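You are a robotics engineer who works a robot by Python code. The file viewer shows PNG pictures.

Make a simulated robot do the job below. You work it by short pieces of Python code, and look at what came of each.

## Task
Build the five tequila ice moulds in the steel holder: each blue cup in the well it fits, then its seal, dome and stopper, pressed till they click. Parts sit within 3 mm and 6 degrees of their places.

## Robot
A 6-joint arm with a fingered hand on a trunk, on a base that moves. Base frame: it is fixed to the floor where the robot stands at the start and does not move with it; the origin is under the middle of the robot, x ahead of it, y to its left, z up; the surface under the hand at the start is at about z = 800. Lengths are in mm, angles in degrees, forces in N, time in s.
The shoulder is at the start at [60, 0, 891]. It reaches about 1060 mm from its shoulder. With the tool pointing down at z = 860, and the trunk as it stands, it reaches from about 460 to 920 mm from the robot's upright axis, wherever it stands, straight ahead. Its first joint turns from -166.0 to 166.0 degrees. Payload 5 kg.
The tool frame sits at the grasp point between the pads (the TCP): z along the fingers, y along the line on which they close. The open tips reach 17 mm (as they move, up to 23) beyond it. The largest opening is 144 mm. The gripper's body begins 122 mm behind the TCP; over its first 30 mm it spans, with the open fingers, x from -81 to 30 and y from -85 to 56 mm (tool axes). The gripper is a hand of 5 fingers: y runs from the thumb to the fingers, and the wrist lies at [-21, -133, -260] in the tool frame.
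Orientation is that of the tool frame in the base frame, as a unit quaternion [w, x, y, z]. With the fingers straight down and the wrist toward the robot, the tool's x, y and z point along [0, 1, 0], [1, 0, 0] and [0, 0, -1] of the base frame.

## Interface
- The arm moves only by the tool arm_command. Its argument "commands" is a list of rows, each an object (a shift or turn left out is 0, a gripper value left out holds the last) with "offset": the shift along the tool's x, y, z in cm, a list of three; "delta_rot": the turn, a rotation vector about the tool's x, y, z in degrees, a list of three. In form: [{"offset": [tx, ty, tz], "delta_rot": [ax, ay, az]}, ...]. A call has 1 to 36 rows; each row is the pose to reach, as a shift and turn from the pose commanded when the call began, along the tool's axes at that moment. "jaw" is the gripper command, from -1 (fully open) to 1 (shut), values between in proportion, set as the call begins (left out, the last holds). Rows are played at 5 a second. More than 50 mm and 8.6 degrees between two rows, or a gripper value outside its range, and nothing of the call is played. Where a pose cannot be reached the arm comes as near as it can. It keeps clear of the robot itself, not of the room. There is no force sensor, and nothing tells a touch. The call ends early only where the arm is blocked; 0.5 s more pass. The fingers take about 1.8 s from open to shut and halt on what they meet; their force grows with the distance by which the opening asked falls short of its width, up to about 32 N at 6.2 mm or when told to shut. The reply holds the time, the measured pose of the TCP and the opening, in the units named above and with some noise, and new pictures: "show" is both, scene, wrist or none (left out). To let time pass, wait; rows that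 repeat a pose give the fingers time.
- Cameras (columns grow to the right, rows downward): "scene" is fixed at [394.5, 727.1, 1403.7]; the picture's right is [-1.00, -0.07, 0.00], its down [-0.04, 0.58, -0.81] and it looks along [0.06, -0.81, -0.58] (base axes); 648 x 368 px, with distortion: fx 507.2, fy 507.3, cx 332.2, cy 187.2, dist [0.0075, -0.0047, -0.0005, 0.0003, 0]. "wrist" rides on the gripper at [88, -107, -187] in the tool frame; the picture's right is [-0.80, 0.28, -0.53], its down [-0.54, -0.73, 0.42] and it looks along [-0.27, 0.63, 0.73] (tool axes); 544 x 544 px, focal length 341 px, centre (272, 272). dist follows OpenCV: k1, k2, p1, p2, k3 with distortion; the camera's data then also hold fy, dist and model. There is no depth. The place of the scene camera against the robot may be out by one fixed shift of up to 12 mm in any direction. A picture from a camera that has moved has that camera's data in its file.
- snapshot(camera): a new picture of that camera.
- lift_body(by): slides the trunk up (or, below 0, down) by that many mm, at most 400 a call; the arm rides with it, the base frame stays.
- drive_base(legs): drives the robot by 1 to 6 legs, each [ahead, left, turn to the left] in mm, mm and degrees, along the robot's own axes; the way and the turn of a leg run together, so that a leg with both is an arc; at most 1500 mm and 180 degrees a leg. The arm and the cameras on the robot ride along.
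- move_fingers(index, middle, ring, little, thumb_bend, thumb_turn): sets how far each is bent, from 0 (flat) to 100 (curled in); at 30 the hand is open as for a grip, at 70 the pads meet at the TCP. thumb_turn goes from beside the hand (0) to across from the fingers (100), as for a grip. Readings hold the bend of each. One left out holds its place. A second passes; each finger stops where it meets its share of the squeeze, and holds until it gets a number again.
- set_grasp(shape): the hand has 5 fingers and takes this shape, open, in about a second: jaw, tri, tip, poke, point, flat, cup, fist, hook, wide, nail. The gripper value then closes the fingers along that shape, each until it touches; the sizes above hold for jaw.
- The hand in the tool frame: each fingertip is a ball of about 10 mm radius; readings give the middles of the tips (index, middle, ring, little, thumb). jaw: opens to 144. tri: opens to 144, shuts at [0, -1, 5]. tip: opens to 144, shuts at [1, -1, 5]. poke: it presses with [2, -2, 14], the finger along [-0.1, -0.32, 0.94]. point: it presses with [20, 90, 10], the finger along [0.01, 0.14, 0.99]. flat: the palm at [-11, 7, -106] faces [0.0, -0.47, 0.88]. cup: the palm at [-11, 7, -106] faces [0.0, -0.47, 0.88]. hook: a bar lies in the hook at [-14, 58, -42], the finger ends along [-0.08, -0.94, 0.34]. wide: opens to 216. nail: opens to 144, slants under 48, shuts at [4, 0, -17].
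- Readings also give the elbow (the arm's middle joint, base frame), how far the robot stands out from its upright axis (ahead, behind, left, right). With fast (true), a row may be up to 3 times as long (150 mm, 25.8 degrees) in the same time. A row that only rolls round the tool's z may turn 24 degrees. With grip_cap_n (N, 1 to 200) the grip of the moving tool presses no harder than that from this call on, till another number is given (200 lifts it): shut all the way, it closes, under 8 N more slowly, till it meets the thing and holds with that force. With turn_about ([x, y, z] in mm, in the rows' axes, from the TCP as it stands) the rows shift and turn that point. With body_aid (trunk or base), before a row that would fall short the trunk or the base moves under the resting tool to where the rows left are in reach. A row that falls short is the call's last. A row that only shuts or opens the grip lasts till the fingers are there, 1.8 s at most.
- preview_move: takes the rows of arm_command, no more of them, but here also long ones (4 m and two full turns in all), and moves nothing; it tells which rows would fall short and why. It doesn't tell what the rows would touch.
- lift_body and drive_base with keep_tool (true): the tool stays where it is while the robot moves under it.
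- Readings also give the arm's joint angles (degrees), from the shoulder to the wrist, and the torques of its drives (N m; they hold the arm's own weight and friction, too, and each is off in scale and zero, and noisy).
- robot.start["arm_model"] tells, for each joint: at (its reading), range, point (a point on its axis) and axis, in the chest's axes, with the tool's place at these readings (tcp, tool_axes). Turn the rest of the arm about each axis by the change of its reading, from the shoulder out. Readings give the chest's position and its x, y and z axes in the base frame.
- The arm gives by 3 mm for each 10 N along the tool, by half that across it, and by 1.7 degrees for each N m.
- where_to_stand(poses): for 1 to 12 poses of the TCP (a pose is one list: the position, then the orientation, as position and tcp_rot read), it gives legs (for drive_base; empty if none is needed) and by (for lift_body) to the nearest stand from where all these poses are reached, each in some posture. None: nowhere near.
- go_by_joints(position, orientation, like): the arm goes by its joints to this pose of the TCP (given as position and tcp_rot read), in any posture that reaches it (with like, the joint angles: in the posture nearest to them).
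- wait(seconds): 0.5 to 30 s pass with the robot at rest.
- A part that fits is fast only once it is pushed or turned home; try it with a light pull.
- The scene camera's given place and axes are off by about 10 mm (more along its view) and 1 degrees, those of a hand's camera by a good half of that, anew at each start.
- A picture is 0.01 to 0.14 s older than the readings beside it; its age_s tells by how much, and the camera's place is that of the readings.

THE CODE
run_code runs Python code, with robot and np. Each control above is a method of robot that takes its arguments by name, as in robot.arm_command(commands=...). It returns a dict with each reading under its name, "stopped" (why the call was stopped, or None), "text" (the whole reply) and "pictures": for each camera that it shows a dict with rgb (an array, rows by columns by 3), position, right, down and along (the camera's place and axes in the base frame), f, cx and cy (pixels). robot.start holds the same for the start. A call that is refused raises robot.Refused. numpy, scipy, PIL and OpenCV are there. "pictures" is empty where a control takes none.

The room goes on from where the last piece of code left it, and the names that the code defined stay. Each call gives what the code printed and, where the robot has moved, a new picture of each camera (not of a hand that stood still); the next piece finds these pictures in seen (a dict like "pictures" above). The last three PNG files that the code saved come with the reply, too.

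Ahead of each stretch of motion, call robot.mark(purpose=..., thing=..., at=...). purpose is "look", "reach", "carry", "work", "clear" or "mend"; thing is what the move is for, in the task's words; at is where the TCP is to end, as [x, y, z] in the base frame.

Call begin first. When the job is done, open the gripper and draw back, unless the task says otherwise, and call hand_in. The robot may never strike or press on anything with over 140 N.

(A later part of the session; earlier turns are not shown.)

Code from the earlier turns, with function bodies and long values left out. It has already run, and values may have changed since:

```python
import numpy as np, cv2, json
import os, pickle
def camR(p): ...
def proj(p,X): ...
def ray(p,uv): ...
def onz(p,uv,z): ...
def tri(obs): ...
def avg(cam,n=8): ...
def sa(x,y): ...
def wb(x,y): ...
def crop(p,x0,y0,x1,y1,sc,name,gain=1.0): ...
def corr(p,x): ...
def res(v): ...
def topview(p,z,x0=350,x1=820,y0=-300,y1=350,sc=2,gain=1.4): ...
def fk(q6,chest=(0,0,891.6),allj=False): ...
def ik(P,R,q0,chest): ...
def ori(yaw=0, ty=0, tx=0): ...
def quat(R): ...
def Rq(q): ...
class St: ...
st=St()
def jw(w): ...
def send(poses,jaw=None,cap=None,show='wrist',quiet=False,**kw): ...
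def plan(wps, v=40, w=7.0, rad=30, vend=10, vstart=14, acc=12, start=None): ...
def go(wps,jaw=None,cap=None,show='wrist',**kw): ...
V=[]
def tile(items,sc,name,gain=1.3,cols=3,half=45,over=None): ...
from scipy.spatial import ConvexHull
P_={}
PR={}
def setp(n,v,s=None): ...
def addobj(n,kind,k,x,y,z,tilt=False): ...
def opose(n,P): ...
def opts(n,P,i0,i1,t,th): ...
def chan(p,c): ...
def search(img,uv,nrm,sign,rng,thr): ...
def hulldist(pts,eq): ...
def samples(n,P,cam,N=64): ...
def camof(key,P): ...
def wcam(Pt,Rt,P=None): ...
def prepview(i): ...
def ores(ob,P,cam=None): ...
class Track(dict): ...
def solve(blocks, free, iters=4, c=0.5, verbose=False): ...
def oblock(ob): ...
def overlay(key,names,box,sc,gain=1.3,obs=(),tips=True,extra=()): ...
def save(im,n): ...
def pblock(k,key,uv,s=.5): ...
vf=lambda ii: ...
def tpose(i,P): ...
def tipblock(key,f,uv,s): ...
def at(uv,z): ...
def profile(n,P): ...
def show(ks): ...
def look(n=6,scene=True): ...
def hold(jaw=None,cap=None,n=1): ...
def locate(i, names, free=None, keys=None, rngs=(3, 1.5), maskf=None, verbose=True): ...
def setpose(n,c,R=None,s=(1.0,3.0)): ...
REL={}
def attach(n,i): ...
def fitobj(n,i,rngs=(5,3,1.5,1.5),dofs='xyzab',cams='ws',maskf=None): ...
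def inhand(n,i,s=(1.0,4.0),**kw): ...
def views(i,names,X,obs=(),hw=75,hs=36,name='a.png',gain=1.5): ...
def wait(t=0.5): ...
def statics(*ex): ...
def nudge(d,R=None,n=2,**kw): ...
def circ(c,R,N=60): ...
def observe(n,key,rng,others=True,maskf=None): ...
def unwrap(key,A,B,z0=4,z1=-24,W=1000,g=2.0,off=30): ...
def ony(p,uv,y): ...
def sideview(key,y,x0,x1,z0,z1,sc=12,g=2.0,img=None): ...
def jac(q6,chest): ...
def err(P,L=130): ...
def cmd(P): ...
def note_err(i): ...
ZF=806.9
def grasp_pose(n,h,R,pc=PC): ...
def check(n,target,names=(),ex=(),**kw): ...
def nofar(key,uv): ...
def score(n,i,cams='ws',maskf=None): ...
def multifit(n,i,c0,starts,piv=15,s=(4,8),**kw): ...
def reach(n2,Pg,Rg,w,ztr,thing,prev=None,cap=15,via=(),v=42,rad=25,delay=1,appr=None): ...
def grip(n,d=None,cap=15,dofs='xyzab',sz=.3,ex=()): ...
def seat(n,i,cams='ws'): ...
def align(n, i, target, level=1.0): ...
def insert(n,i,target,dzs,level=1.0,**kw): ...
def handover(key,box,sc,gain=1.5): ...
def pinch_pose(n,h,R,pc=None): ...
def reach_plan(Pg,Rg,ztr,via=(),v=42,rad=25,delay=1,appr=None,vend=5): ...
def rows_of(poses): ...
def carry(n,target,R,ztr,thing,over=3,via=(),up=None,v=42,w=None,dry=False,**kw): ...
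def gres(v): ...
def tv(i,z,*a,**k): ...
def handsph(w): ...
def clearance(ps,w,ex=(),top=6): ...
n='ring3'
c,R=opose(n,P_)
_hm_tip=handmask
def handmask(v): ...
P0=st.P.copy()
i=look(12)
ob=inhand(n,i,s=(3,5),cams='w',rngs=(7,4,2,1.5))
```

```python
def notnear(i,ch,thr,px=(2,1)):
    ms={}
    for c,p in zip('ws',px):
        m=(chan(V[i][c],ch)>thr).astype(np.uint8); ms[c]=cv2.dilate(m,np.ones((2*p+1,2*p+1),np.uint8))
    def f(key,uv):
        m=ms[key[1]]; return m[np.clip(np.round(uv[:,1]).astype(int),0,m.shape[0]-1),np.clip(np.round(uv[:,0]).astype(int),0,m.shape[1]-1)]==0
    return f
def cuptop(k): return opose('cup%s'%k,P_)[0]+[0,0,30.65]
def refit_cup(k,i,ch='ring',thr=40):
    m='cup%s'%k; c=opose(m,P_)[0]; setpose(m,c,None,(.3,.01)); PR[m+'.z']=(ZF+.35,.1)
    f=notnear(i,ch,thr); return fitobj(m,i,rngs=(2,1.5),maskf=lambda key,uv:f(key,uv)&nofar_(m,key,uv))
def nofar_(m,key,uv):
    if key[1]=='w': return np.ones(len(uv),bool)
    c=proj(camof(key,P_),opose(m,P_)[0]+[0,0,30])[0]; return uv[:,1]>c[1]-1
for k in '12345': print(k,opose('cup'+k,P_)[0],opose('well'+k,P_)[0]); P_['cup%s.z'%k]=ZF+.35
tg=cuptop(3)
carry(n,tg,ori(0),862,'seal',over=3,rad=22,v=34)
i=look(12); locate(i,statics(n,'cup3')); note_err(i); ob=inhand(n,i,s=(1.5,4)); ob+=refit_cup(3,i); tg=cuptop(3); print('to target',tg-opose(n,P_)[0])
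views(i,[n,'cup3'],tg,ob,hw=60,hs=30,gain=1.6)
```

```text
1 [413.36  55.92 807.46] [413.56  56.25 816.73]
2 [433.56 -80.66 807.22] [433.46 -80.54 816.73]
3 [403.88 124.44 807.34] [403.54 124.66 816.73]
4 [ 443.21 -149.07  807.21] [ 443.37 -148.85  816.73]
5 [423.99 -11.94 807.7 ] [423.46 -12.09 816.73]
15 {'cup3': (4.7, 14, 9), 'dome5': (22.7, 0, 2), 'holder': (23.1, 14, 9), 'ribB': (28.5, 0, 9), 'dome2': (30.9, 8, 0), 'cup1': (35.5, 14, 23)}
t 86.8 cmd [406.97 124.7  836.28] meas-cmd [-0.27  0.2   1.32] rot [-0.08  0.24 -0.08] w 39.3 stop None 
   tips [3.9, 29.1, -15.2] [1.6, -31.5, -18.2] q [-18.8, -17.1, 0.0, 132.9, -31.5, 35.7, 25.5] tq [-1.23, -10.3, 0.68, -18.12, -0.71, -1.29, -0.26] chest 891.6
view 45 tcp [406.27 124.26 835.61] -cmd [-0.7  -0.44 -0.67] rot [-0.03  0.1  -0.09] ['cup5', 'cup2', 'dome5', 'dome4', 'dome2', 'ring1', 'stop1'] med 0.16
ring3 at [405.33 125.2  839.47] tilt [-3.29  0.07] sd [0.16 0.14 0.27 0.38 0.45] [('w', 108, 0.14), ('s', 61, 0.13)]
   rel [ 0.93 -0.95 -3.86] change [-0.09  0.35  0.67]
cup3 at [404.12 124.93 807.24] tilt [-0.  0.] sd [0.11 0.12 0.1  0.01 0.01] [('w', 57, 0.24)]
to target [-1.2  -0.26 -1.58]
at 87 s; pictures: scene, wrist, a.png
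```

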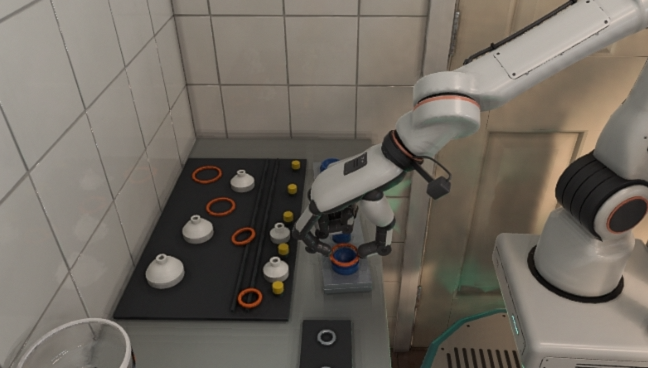

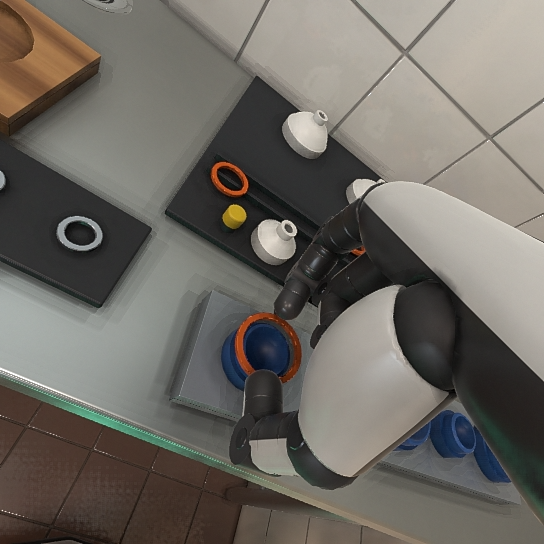

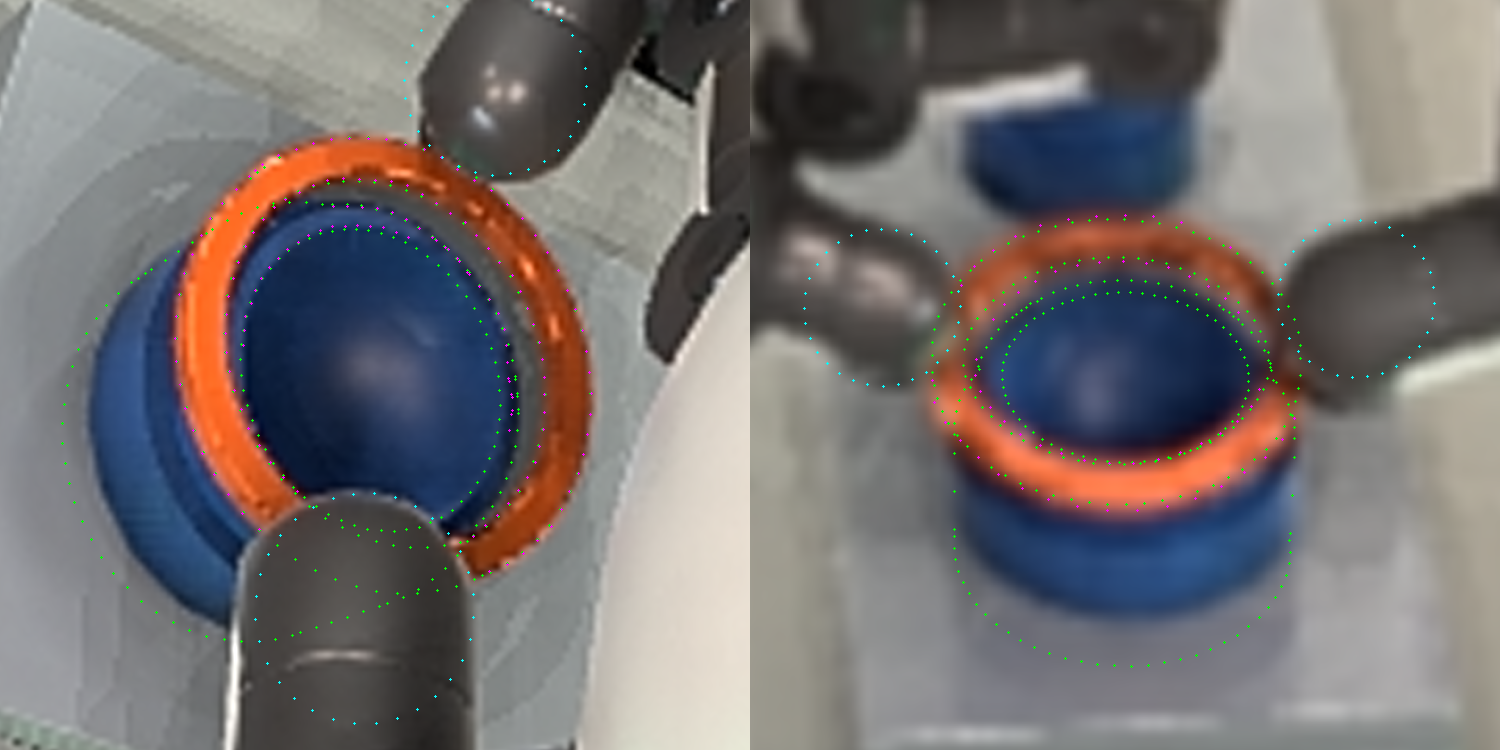

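```python
tg=np.array([403.95,124.7,tg[2]]); P_['cup3.x'],P_['cup3.y']=tg[:2]
insert(n,i,tg,(1.4,0.2,-2.5,-6,-9.3),level=0)
def ringcheck(n,tg,**kw):
    i=look(12); locate(i,statics(n,'cup'+n[-1])); ob=inhand(n,i,s=(2,4),**kw); print('above shoulder',opose(n,P_)[0]-(tg-[0,0,9.65]))
    views(i,[n,'cup'+n[-1]],tg,ob,hw=60,hs=30,gain=1.6); return i
def neckmask(k):
    # drop ring samples hidden behind the neck
    def f(key,uv):
        cam=camof(key,P_); c=opose('cup%s'%k,P_)[0]; R=P_['cR%s'%k]-P_['c_sh']
        pts=np.vstack([proj(cam,circ(c+[0,0,z],R,32)) for z in (25,30.65)])
        return hulldist(uv,ConvexHull(pts).equations)>(1.5 if key[1]=='w' else 1)
    return f
i=ringcheck(n,tg,maskf=neckmask(3))
```

```text
t 88.2 cmd [405.59 124.2  825.4 ] meas-cmd [-0.29 -0.4   0.  ] rot [-0.08  0.08 -0.16] w 39.3 stop None 
   tips [3.9, 29.1, -15.2] [1.6, -31.5, -18.2] q [-18.8, -16.7, 0.0, 134.2, -32.2, 33.9, 27.4] tq [-2.4, -9.96, 0.46, -17.32, -0.68, -1.23, -0.26] chest 891.6
view 46 tcp [404.53 123.54 825.05] -cmd [-1.06 -0.66 -0.35] rot [-0.01  0.03 -0.1 ] ['cup5', 'cup2', 'dome5', 'dome4', 'dome2', 'ring1', 'stop1'] med 0.17
ring3 at [403.62 124.67 829.69] tilt [-0.35 -0.33] sd [0.32 0.25 0.47 0.88 1.  ] [('w', 35, 0.1), ('s', 16, 0.09)]
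   rel [ 1.13 -0.92 -4.65] change [ 0.2   0.03 -0.78]
above shoulder [-0.33 -0.03  1.46]
at 88 s; pictures: scene, wrist, a.png
```

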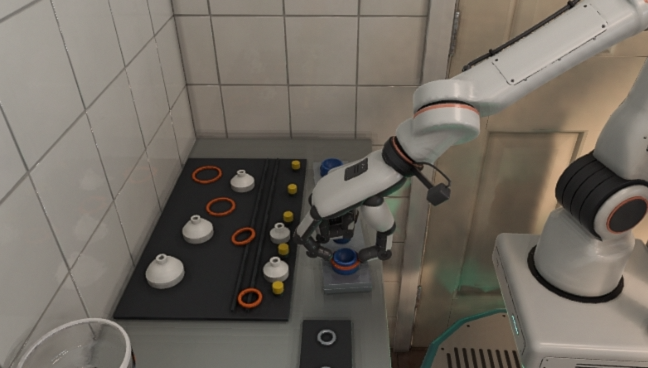

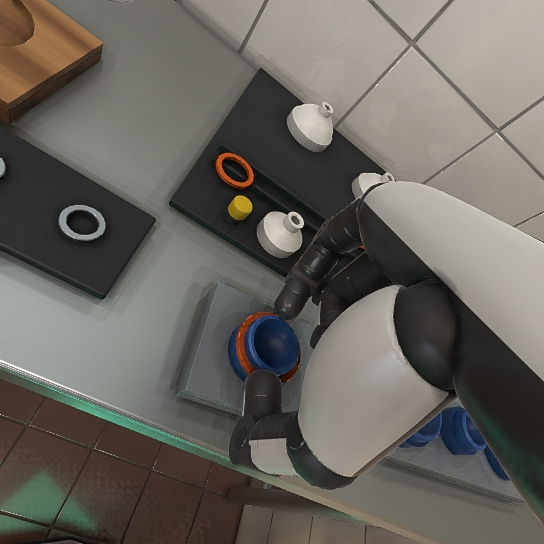

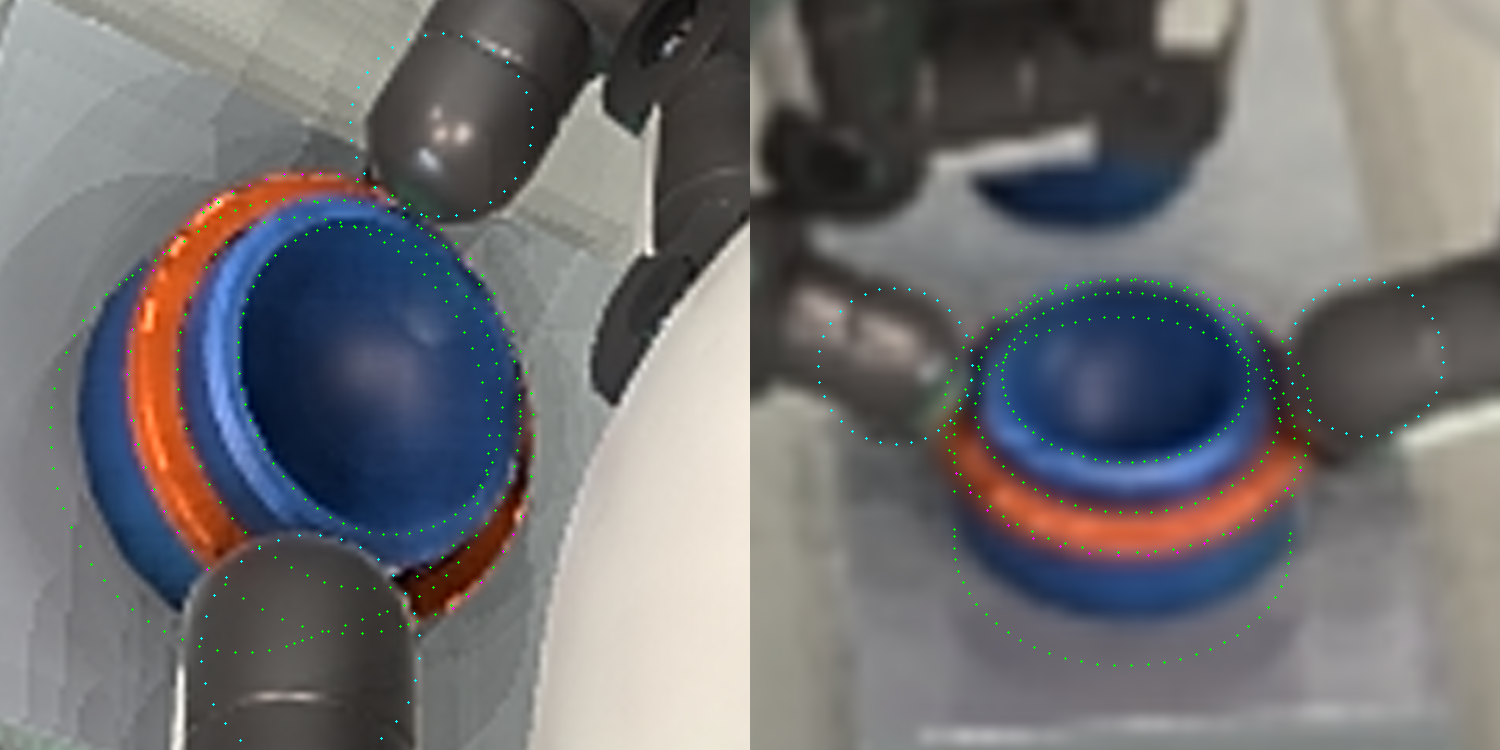

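```python
robot.mark(purpose='work',thing='seal',at=list(st.P-[0,0,2]))
P0=st.P.copy(); send([(P0+[0.2,0,-z],st.R) for z in (2,4,6)])
i=ringcheck(n,tg,maskf=neckmask(3))
```

```text
t 89.1 cmd [405.79 124.2  819.4 ] meas-cmd [ 1.01 -0.4   5.5 ] rot [0. 0. 0.] w 40.1 stop None 
   tips [3.0, 28.9, -17.6] [1.6, -31.5, -18.2] q [-18.7, -16.5, 0.0, 134.3, -32.3, 33.3, 27.8] tq [-0.9, -5.25, 0.1, -13.11, -0.73, -0.53, -0.41] chest 890.8
view 47 tcp [405.57 123.47 823.9 ] -cmd [-0.22 -0.73  4.51] rot [ 0.06 -0.12 -0.15] ['cup5', 'cup2', 'dome5', 'dome4', 'dome2', 'ring1', 'stop1'] med 0.16
ring3 at [404.21 124.37 829.32] tilt [-0.23 -0.86] sd [0.32 0.24 0.54 1.28 1.05] [('w', 31, 0.09), ('s', 16, 0.07)]
   rel [ 0.9  -1.35 -5.42] change [-0.24 -0.44 -0.77]
above shoulder [ 0.26 -0.33  1.08]
at 89 s; pictures: scene, wrist, a.png
```

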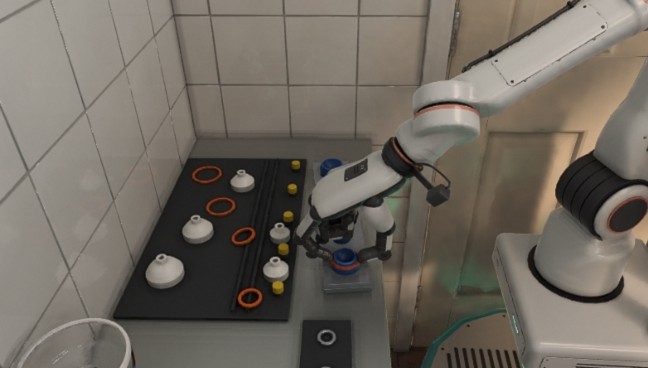

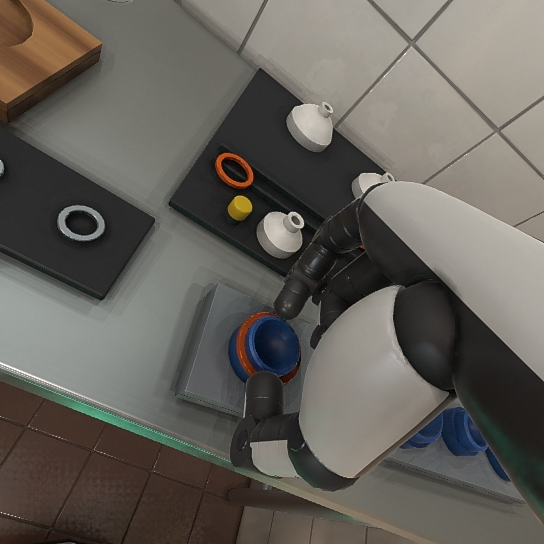

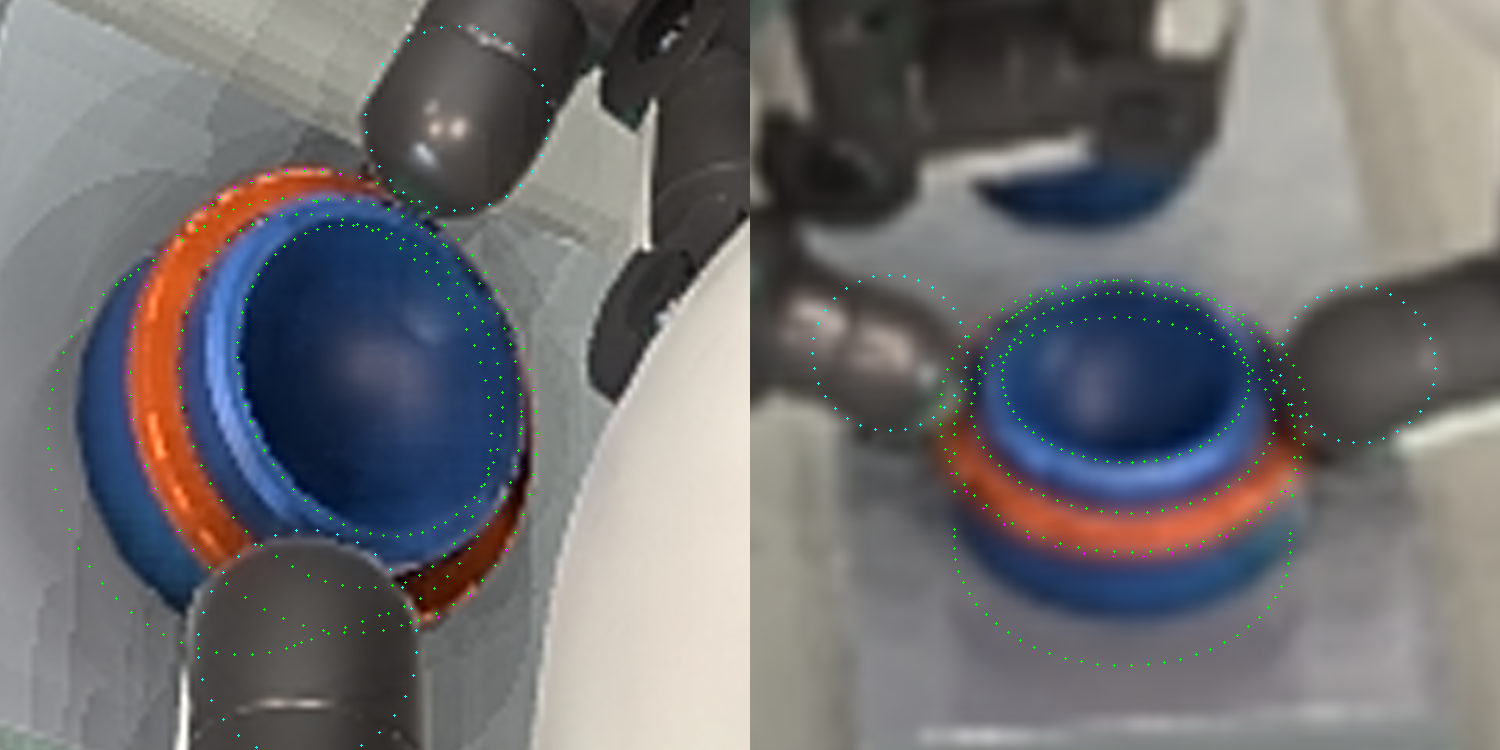

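```python
send([(P0+[0.2,0,z],st.R) for z in (-1.5,3)])
i=ringcheck(n,tg,maskf=neckmask(3))
cz={k:P_['cup3.'+k] for k in 'xyzab'}
setpose('cup3',opose('cup3',P_)[0]+[0,0,1.2],None,(.5,1)); PR['cup3.z']=(808.5,3); f=notnear(i,'ring',40); fitobj('cup3',i,rngs=(4,2,1.5),maskf=lambda key,uv:f(key,uv)&nofar_('cup3',key,uv))
views(i,[n,'cup3'],tg,hw=60,hs=30,gain=1.6)
```

```text
t 89.8 cmd [405.79 124.2  828.4 ] meas-cmd [-0.09 -1.4   0.6 ] rot [-0.08  0.24 -0.16] w 39.0 stop None 
   tips [3.5, 28.7, -15.6] [1.3, -32.4, -18.2] q [-18.7, -16.9, 0.0, 133.9, -31.9, 34.4, 26.6] tq [-2.29, -9.54, 0.41, -18.81, -0.62, -1.31, -0.28] chest 890.6
view 48 tcp [404.94 123.05 827.61] -cmd [-0.85 -1.15 -0.79] rot [-0.04  0.08 -0.1 ] ['cup5', 'cup2', 'dome5', 'dome4', 'dome2', 'ring1', 'stop1'] med 0.16
ring3 at [403.99 123.57 831.27] tilt [-2.94  0.25] sd [0.24 0.21 0.42 0.55 0.67] [('w', 57, 0.07), ('s', 17, 0.13)]
   rel [ 0.52 -0.96 -3.66] change [-0.38  0.39  1.76]
above shoulder [ 0.04 -1.13  3.03]
cup3 at [404.13 124.41 808.29] tilt [-0.16 -0.35] sd [0.38 0.32 0.44 0.51 0.56] [('w', 42, 0.11), ('s', 22, 0.35)]
at 90 s; pictures: scene, wrist, a.png
```

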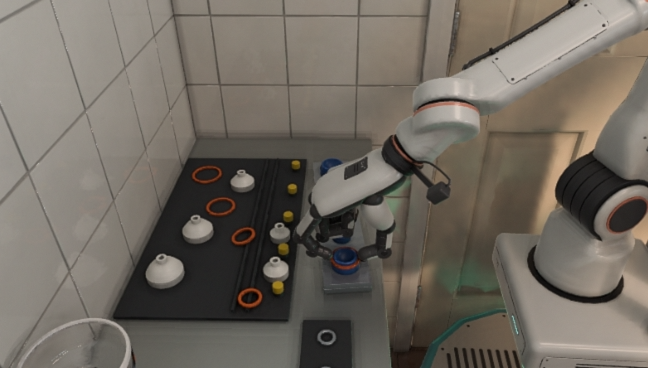

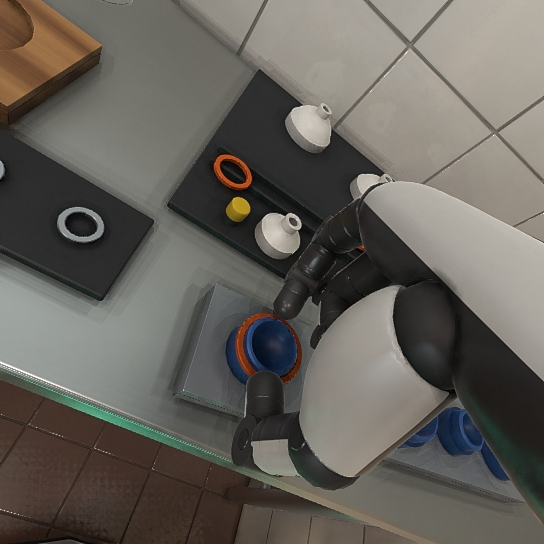

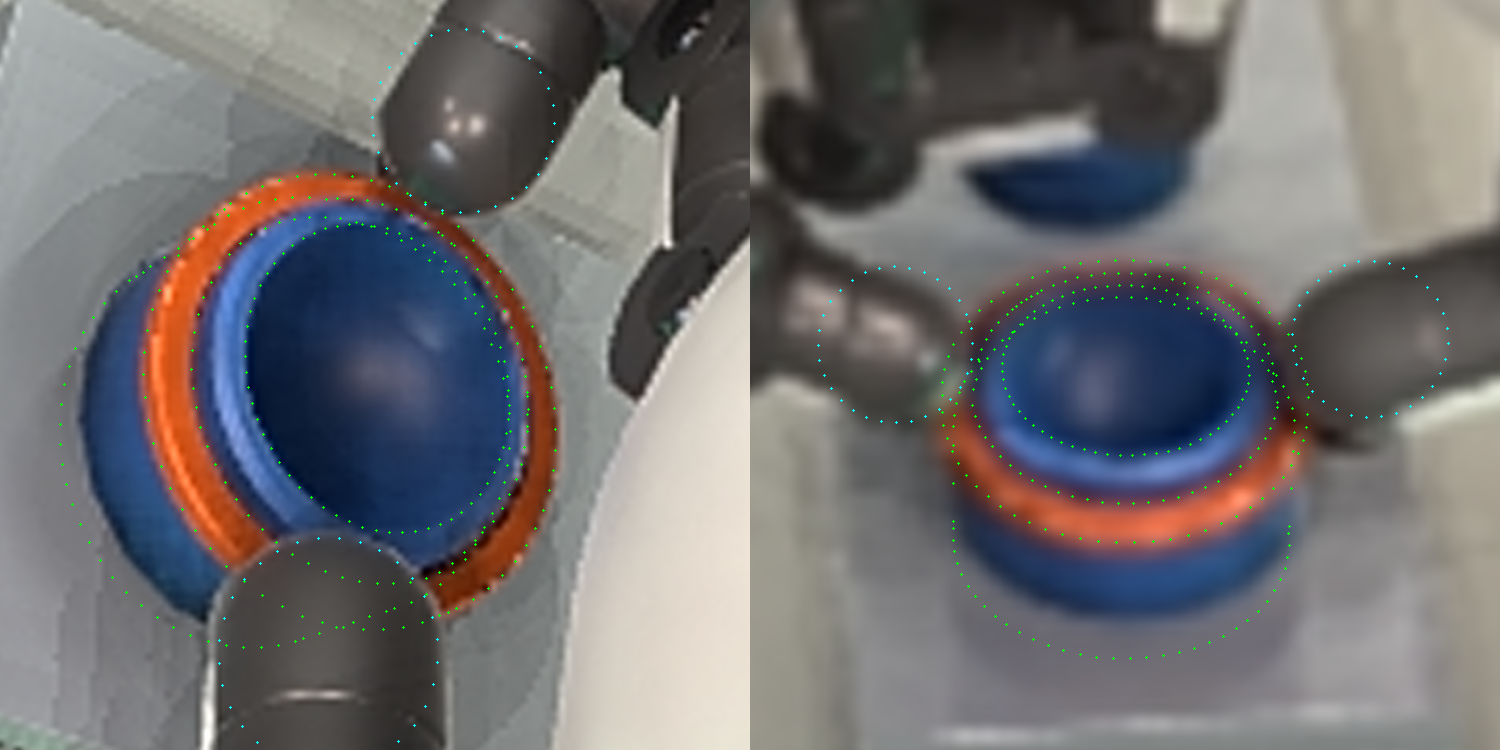

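```python
for k,v in cz.items(): P_['cup3.'+k]=v
def unwrap_cyl(key,c,Rm,R,z0,z1,span=50,sc=16,g=2.2):
    cam=camof(key,P_); d=Rm.T@(cam['position']-c); a0=np.arctan2(d[1],d[0])-np.radians(25)
    A,Z=np.meshgrid(a0+np.radians(np.linspace(-span,span,360)),np.arange(z1,z0,-1/sc))
    X=np.c_[R*np.cos(A.ravel()),R*np.sin(A.ravel()),Z.ravel()]@Rm.T+c
    uv=proj(cam,X).reshape(*A.shape,2).astype(np.float32)
    im=np.clip(cv2.remap(np.asarray(V[key[0]][key[1]]['rgb'],np.float32),uv[...,0],uv[...,1],cv2.INTER_CUBIC)*g,0,255).astype(np.uint8)
    for z in range(int(z0)+1,int(z1),2): cv2.putText(im,'%d -'%z,(2,int((z1-z)*sc)+4),0,.45,(255,255,0))
    return im
I=np.eye(3); c3=opose('cup3',P_)[0]
ims=[unwrap_cyl((8,'w'),np.array([442.52,-151.55,823.03]),I,25.36,-2,36),unwrap_cyl((8,'w'),np.array([532.19,-40.88,805.44]),I,16.38,-2,36),unwrap_cyl((8,'w'),np.array([532.19,-40.88,805.44]),I,13.43,-2,36),unwrap_cyl((8,'w'),np.array([529.65,-126.44,805.44]),I,19.35,-2,36)]
ims2=[unwrap_cyl((45,'w'),c3,I,22.22,-2,36),unwrap_cyl((47,'w'),c3,I,22.22,-2,36),unwrap_cyl((47,'w'),c3,I,23.78,-2,36),unwrap_cyl((47,'w'),c3,I,19.27,-2,36)]
save(np.vstack([np.hstack(ims),np.hstack(ims2)]),'a.png')
```

```text
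at 90 s; pictures: a.png
```

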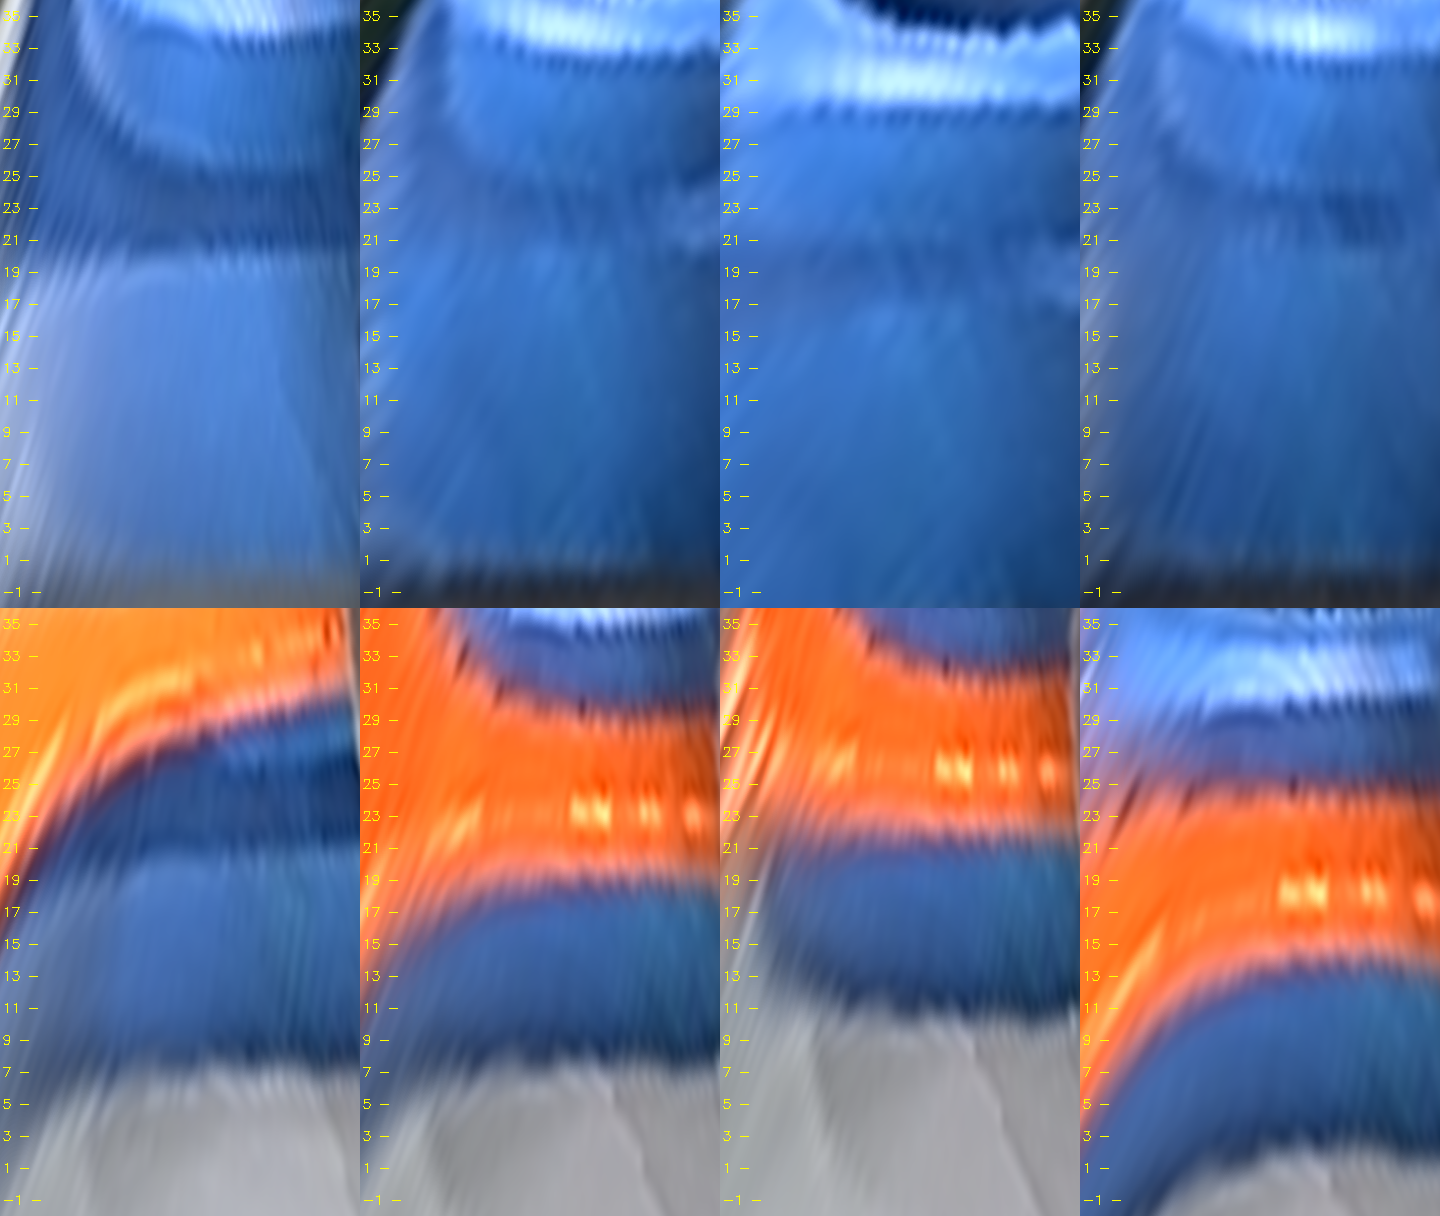

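```python
send([(P0+[0.2,0.3,z],st.R) for z in (0,-4,-8,-12,-12)],jaw=1,cap=12)
i=ringcheck(n,tg,maskf=neckmask(3)); os.replace('a.png','b.png')
send([(P0+[0.2,0.3,z],st.R) for z in (-6,-1,4)])
i=ringcheck(n,tg,maskf=neckmask(3))
setpose('cup3',opose('cup3',P_)[0]+[0,0,1.2],None,(.5,1)); PR['cup3.z']=(808.5,3); f=notnear(i,'ring',40); fitobj('cup3',i,rngs=(4,2,1.5),maskf=lambda key,uv:f(key,uv)&nofar_('cup3',key,uv))
views(i,[n,'cup3'],tg,hw=60,hs=30,gain=1.6)
for k,v in cz.items(): P_['cup3.'+k]=v
```

```text
t 90.9 cmd [405.79 124.5  813.4 ] meas-cmd [ 1.31 -1.    9.6 ] rot [ 0.   -0.32  0.  ] w 40.8 stop None 
   tips [3.1, 29.0, -16.5] [0.9, -32.4, -19.1] q [-18.8, -16.4, 0.0, 134.4, -32.6, 32.8, 28.4] tq [-2.73, 0.01, 0.61, -8.25, 0.2, -0.11, -0.27] chest 891.0
view 49 tcp [406.09 123.96 823.43] -cmd [ 0.29 -0.55 10.04] rot [ 0.08 -0.37 -0.02] ['cup5', 'cup2', 'dome5', 'dome4', 'dome2', 'ring1', 'stop1'] med 0.17
ring3 at [404.68 124.52 829.12] tilt [ 0.19 -0.53] sd [0.33 0.24 0.49 1.1  1.08] [('w', 32, 0.11), ('s', 17, 0.05)]
   rel [ 0.57 -1.37 -5.69] change [ 0.05 -0.41 -2.04]
above shoulder [ 0.73 -0.18  0.88]
t 91.9 cmd [405.79 124.5  829.4 ] meas-cmd [-0.49 -0.9   1.1 ] rot [-0.08  0.08  0.  ] w 38.4 stop None 
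   tips [3.0, 29.0, -16.7] [2.0, -31.6, -18.5] q [-18.7, -17.0, 0.0, 133.7, -31.7, 34.6, 26.3] tq [-1.52, -9.8, 0.73, -18.65, -0.58, -1.26, -0.26] chest 890.5
view 50 tcp [405.26 123.37 829.57] -cmd [-0.53 -1.13  0.17] rot [-0.01  0.03 -0.1 ] ['cup5', 'cup2', 'dome5', 'dome4', 'dome2', 'ring1', 'stop1'] med 0.14
ring3 at [404.29 124.27 833.33] tilt [-2.11  0.29] sd [0.25 0.21 0.42 0.54 0.67] [('w', 56, 0.08), ('s', 20, 0.09)]
   rel [ 0.89 -0.97 -3.76] change [0.32 0.4  1.93]
above shoulder [ 0.34 -0.43  5.09]
cup3 at [404.03 124.61 808.22] tilt [-0.47 -0.32] sd [0.36 0.32 0.41 0.53 0.53] [('w', 43, 0.11), ('s', 20, 0.11)]
at 92 s; pictures: scene, wrist, b.png, a.png
```

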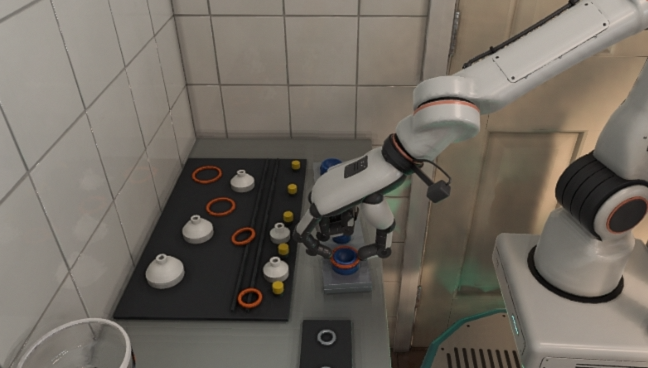

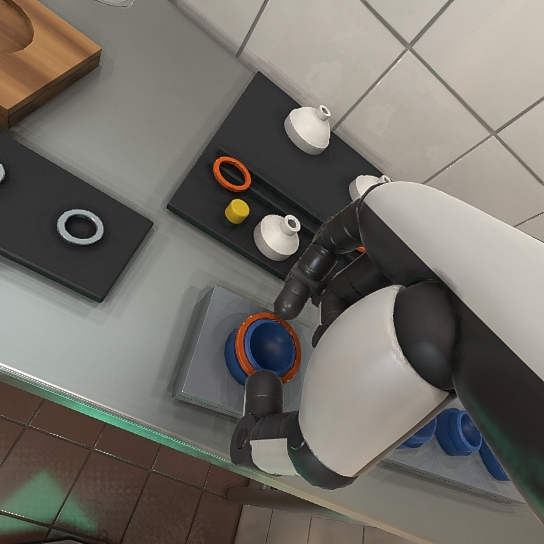

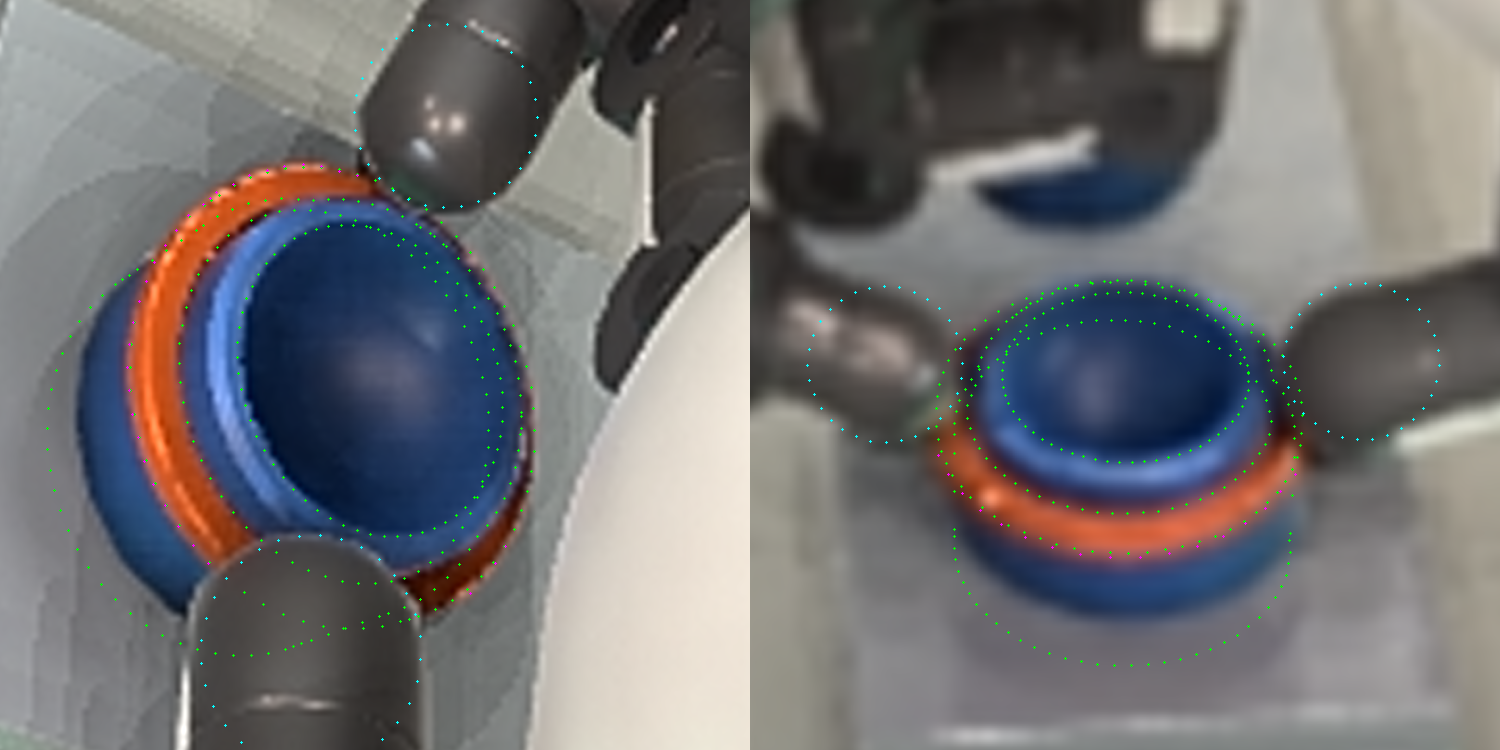

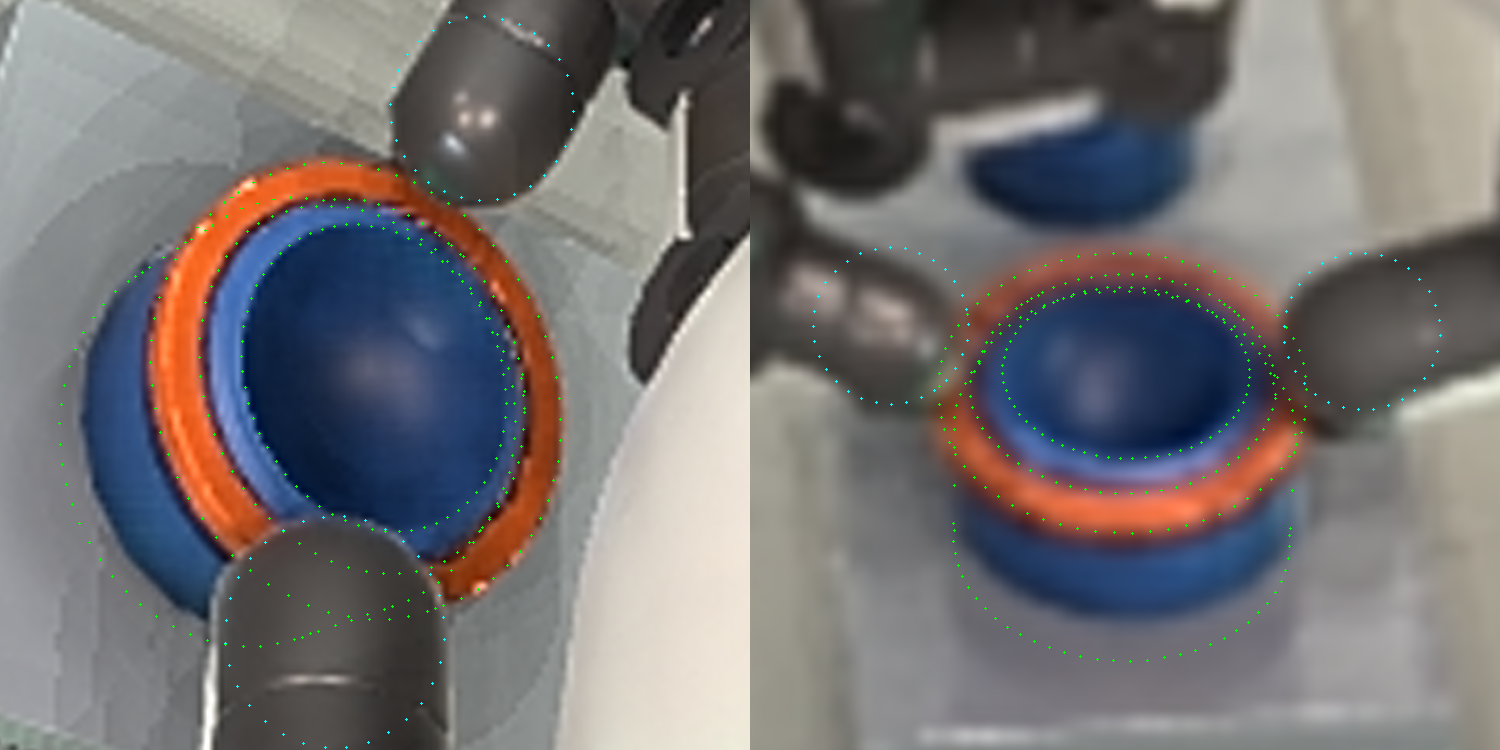

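```python
robot.mark(purpose='carry',thing='seal',at=list(P0))
send([(P0+[0.0,0.4,z],st.R) for z in (1.5,-0.6)],cap=5,jaw=1)
setpose('ring3',[403.95,124.7,828.9],None)
n='ring1'; c=opose(n,P_)[0]; Rg=ori(-87.4)
NP=np.array([1.0,-1.1,-3.6])
Pg=c+[0,0,7]-Rg@NP-[0.2,-0.7,-0.7]
ps=[(st.P,st.R)]*2+plan([(np.r_[st.P[:2],858],st.R),(np.r_[Pg[:2],858],ori(-80)),(Pg,Rg)],v=36,w=7.8,vend=5,vstart=7,rad=25)
print(len(ps),clearance(ps[3:],46,[n,'ring3']))
robot.mark(purpose='reach',thing='seal',at=[float(x) for x in Pg-[0,0,7]])
send(ps,jaw=jw(45))
i=look(12); locate(i,statics(n,'cup3','ring3'))
setpose(n,c,None,(1,1)); PR[n+'.z']=(c[2],.3); ob=fitobj(n,i,rngs=(3,1.5),cams='w')
Pt,Rt=tpose(i,P_); print('ring in tool',Rt.T@(opose(n,P_)[0]-Pt))
views(i,[n],c,ob,hw=85,hs=45,gain=2)
```

```text
t 92.8 cmd [405.59 124.6  824.8 ] meas-cmd [ 0.11 -0.8   2.2 ] rot [-0.08  0.08  0.  ] w 38.6 stop None 
   tips [3.0, 29.0, -16.7] [2.1, -32.3, -17.9] q [-18.8, -16.7, 0.0, 134.1, -32.2, 33.9, 27.4] tq [-1.91, -10.55, 0.34, -17.23, -0.78, -1.18, -0.28] chest 890.7
18 {'ribA': (8.1, 14, 0), 'dome2': (10.3, 14, 21), 'cup3': (17.4, 0, 9), 'ribB': (17.8, 14, 0), 'stop1': (21.7, 14, 21), 'holder': (35.3, 0, 9)}
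t 97.9 cmd [545.52 202.42 817.18] meas-cmd [ 0.88 -0.82 -1.78] rot [-0.11 -0.12  0.04] w 43.3 stop None 
   tips [1.9, 32.1, -16.4] [2.2, -34.4, -17.7] q [-31.4, 35.1, 0.0, 71.5, -69.3, 113.6, 85.5] tq [-1.92, -30.31, 0.69, -14.77, -2.21, 0.09, -0.25] chest 891.0
view 51 tcp [546.47 202.06 816.79] -cmd [ 0.95 -0.36 -0.39] rot [-0.09  0.09 -0.04] ['cup4', 'dome5', 'dome4', 'dome3', 'dome1', 'ring2', 'ring4', 'ring5', 'stop3', 'stop4', 'stop5'] med 0.19
ring1 at [546.51 203.17 813.06] tilt [ 0.43 -0.46] sd [0.14 0.17 0.28 0.47 0.54] [('w', 104, 0.14)]
ring in tool [ 0.09 -1.11  3.73]
at 98 s; pictures: scene, wrist, a.png
```

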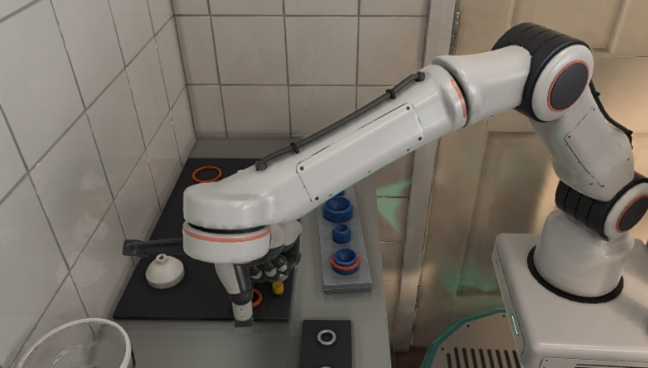

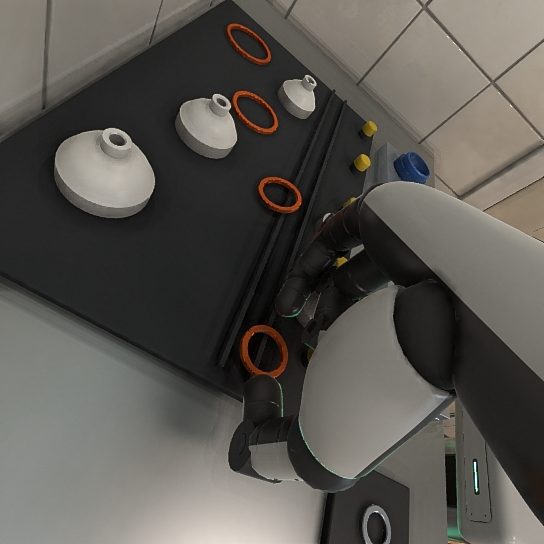

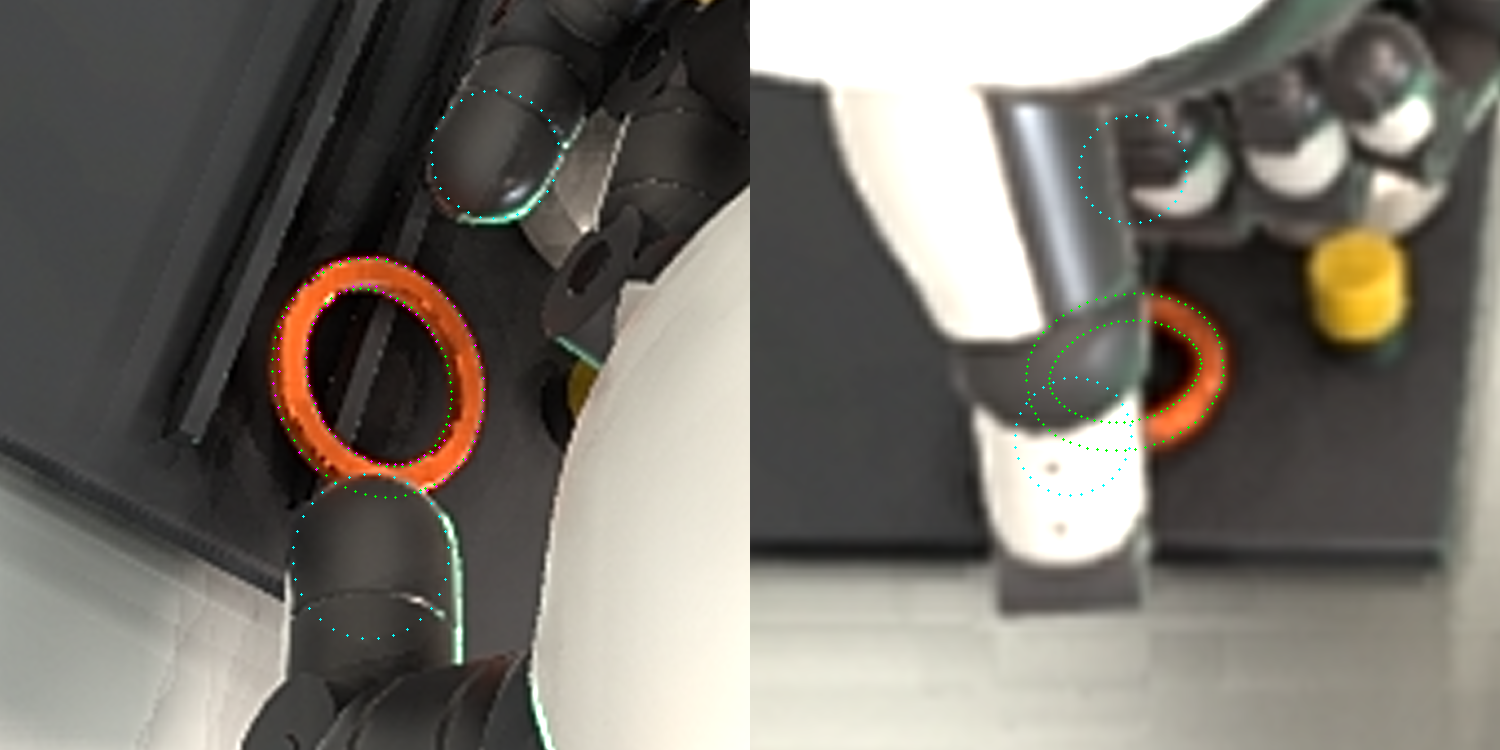

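```python
P0=st.P.copy(); send([(P0+[-.5,0,-z],st.R) for z in (0.5,2,5,7.7)],jaw=jw(33.5))
i=look(8); locate(i,statics(n,'cup3','ring3')); ob=fitobj(n,i,rngs=(3,1.5),cams='w'); Pt,Rt=tpose(i,P_); print('ring in tool',Rt.T@(opose(n,P_)[0]-Pt))
views(i,[n],c,ob,hw=60,hs=45,gain=2)
```

```text
t 99.6 cmd [545.02 202.42 809.48] meas-cmd [-0.22 -1.12 -0.58] rot [-0.11 -0.12  0.04] w 33.4 stop None 
   tips [2.7, 27.1, -15.5] [2.6, -28.0, -16.9] q [-31.4, 35.1, 0.0, 72.5, -68.7, 112.4, 86.6] tq [-2.38, -30.08, 0.58, -14.98, -2.09, 0.22, -0.39] chest 891.0
view 52 tcp [545.39 201.1  809.69] -cmd [ 0.37 -1.32  0.22] rot [-0.12  0.09 -0.06] ['cup4', 'dome5', 'dome4', 'dome3', 'dome1', 'ring2', 'ring4', 'ring5', 'stop3', 'stop4', 'stop5'] med 0.21
ring1 at [546.45 203.24 813.08] tilt [ 0.05 -0.42] sd [0.14 0.2  0.28 0.59 0.58] [('w', 77, 0.13)]
ring in tool [ 1.15 -2.09 -3.4 ]
at 100 s; pictures: scene, wrist, a.png
```

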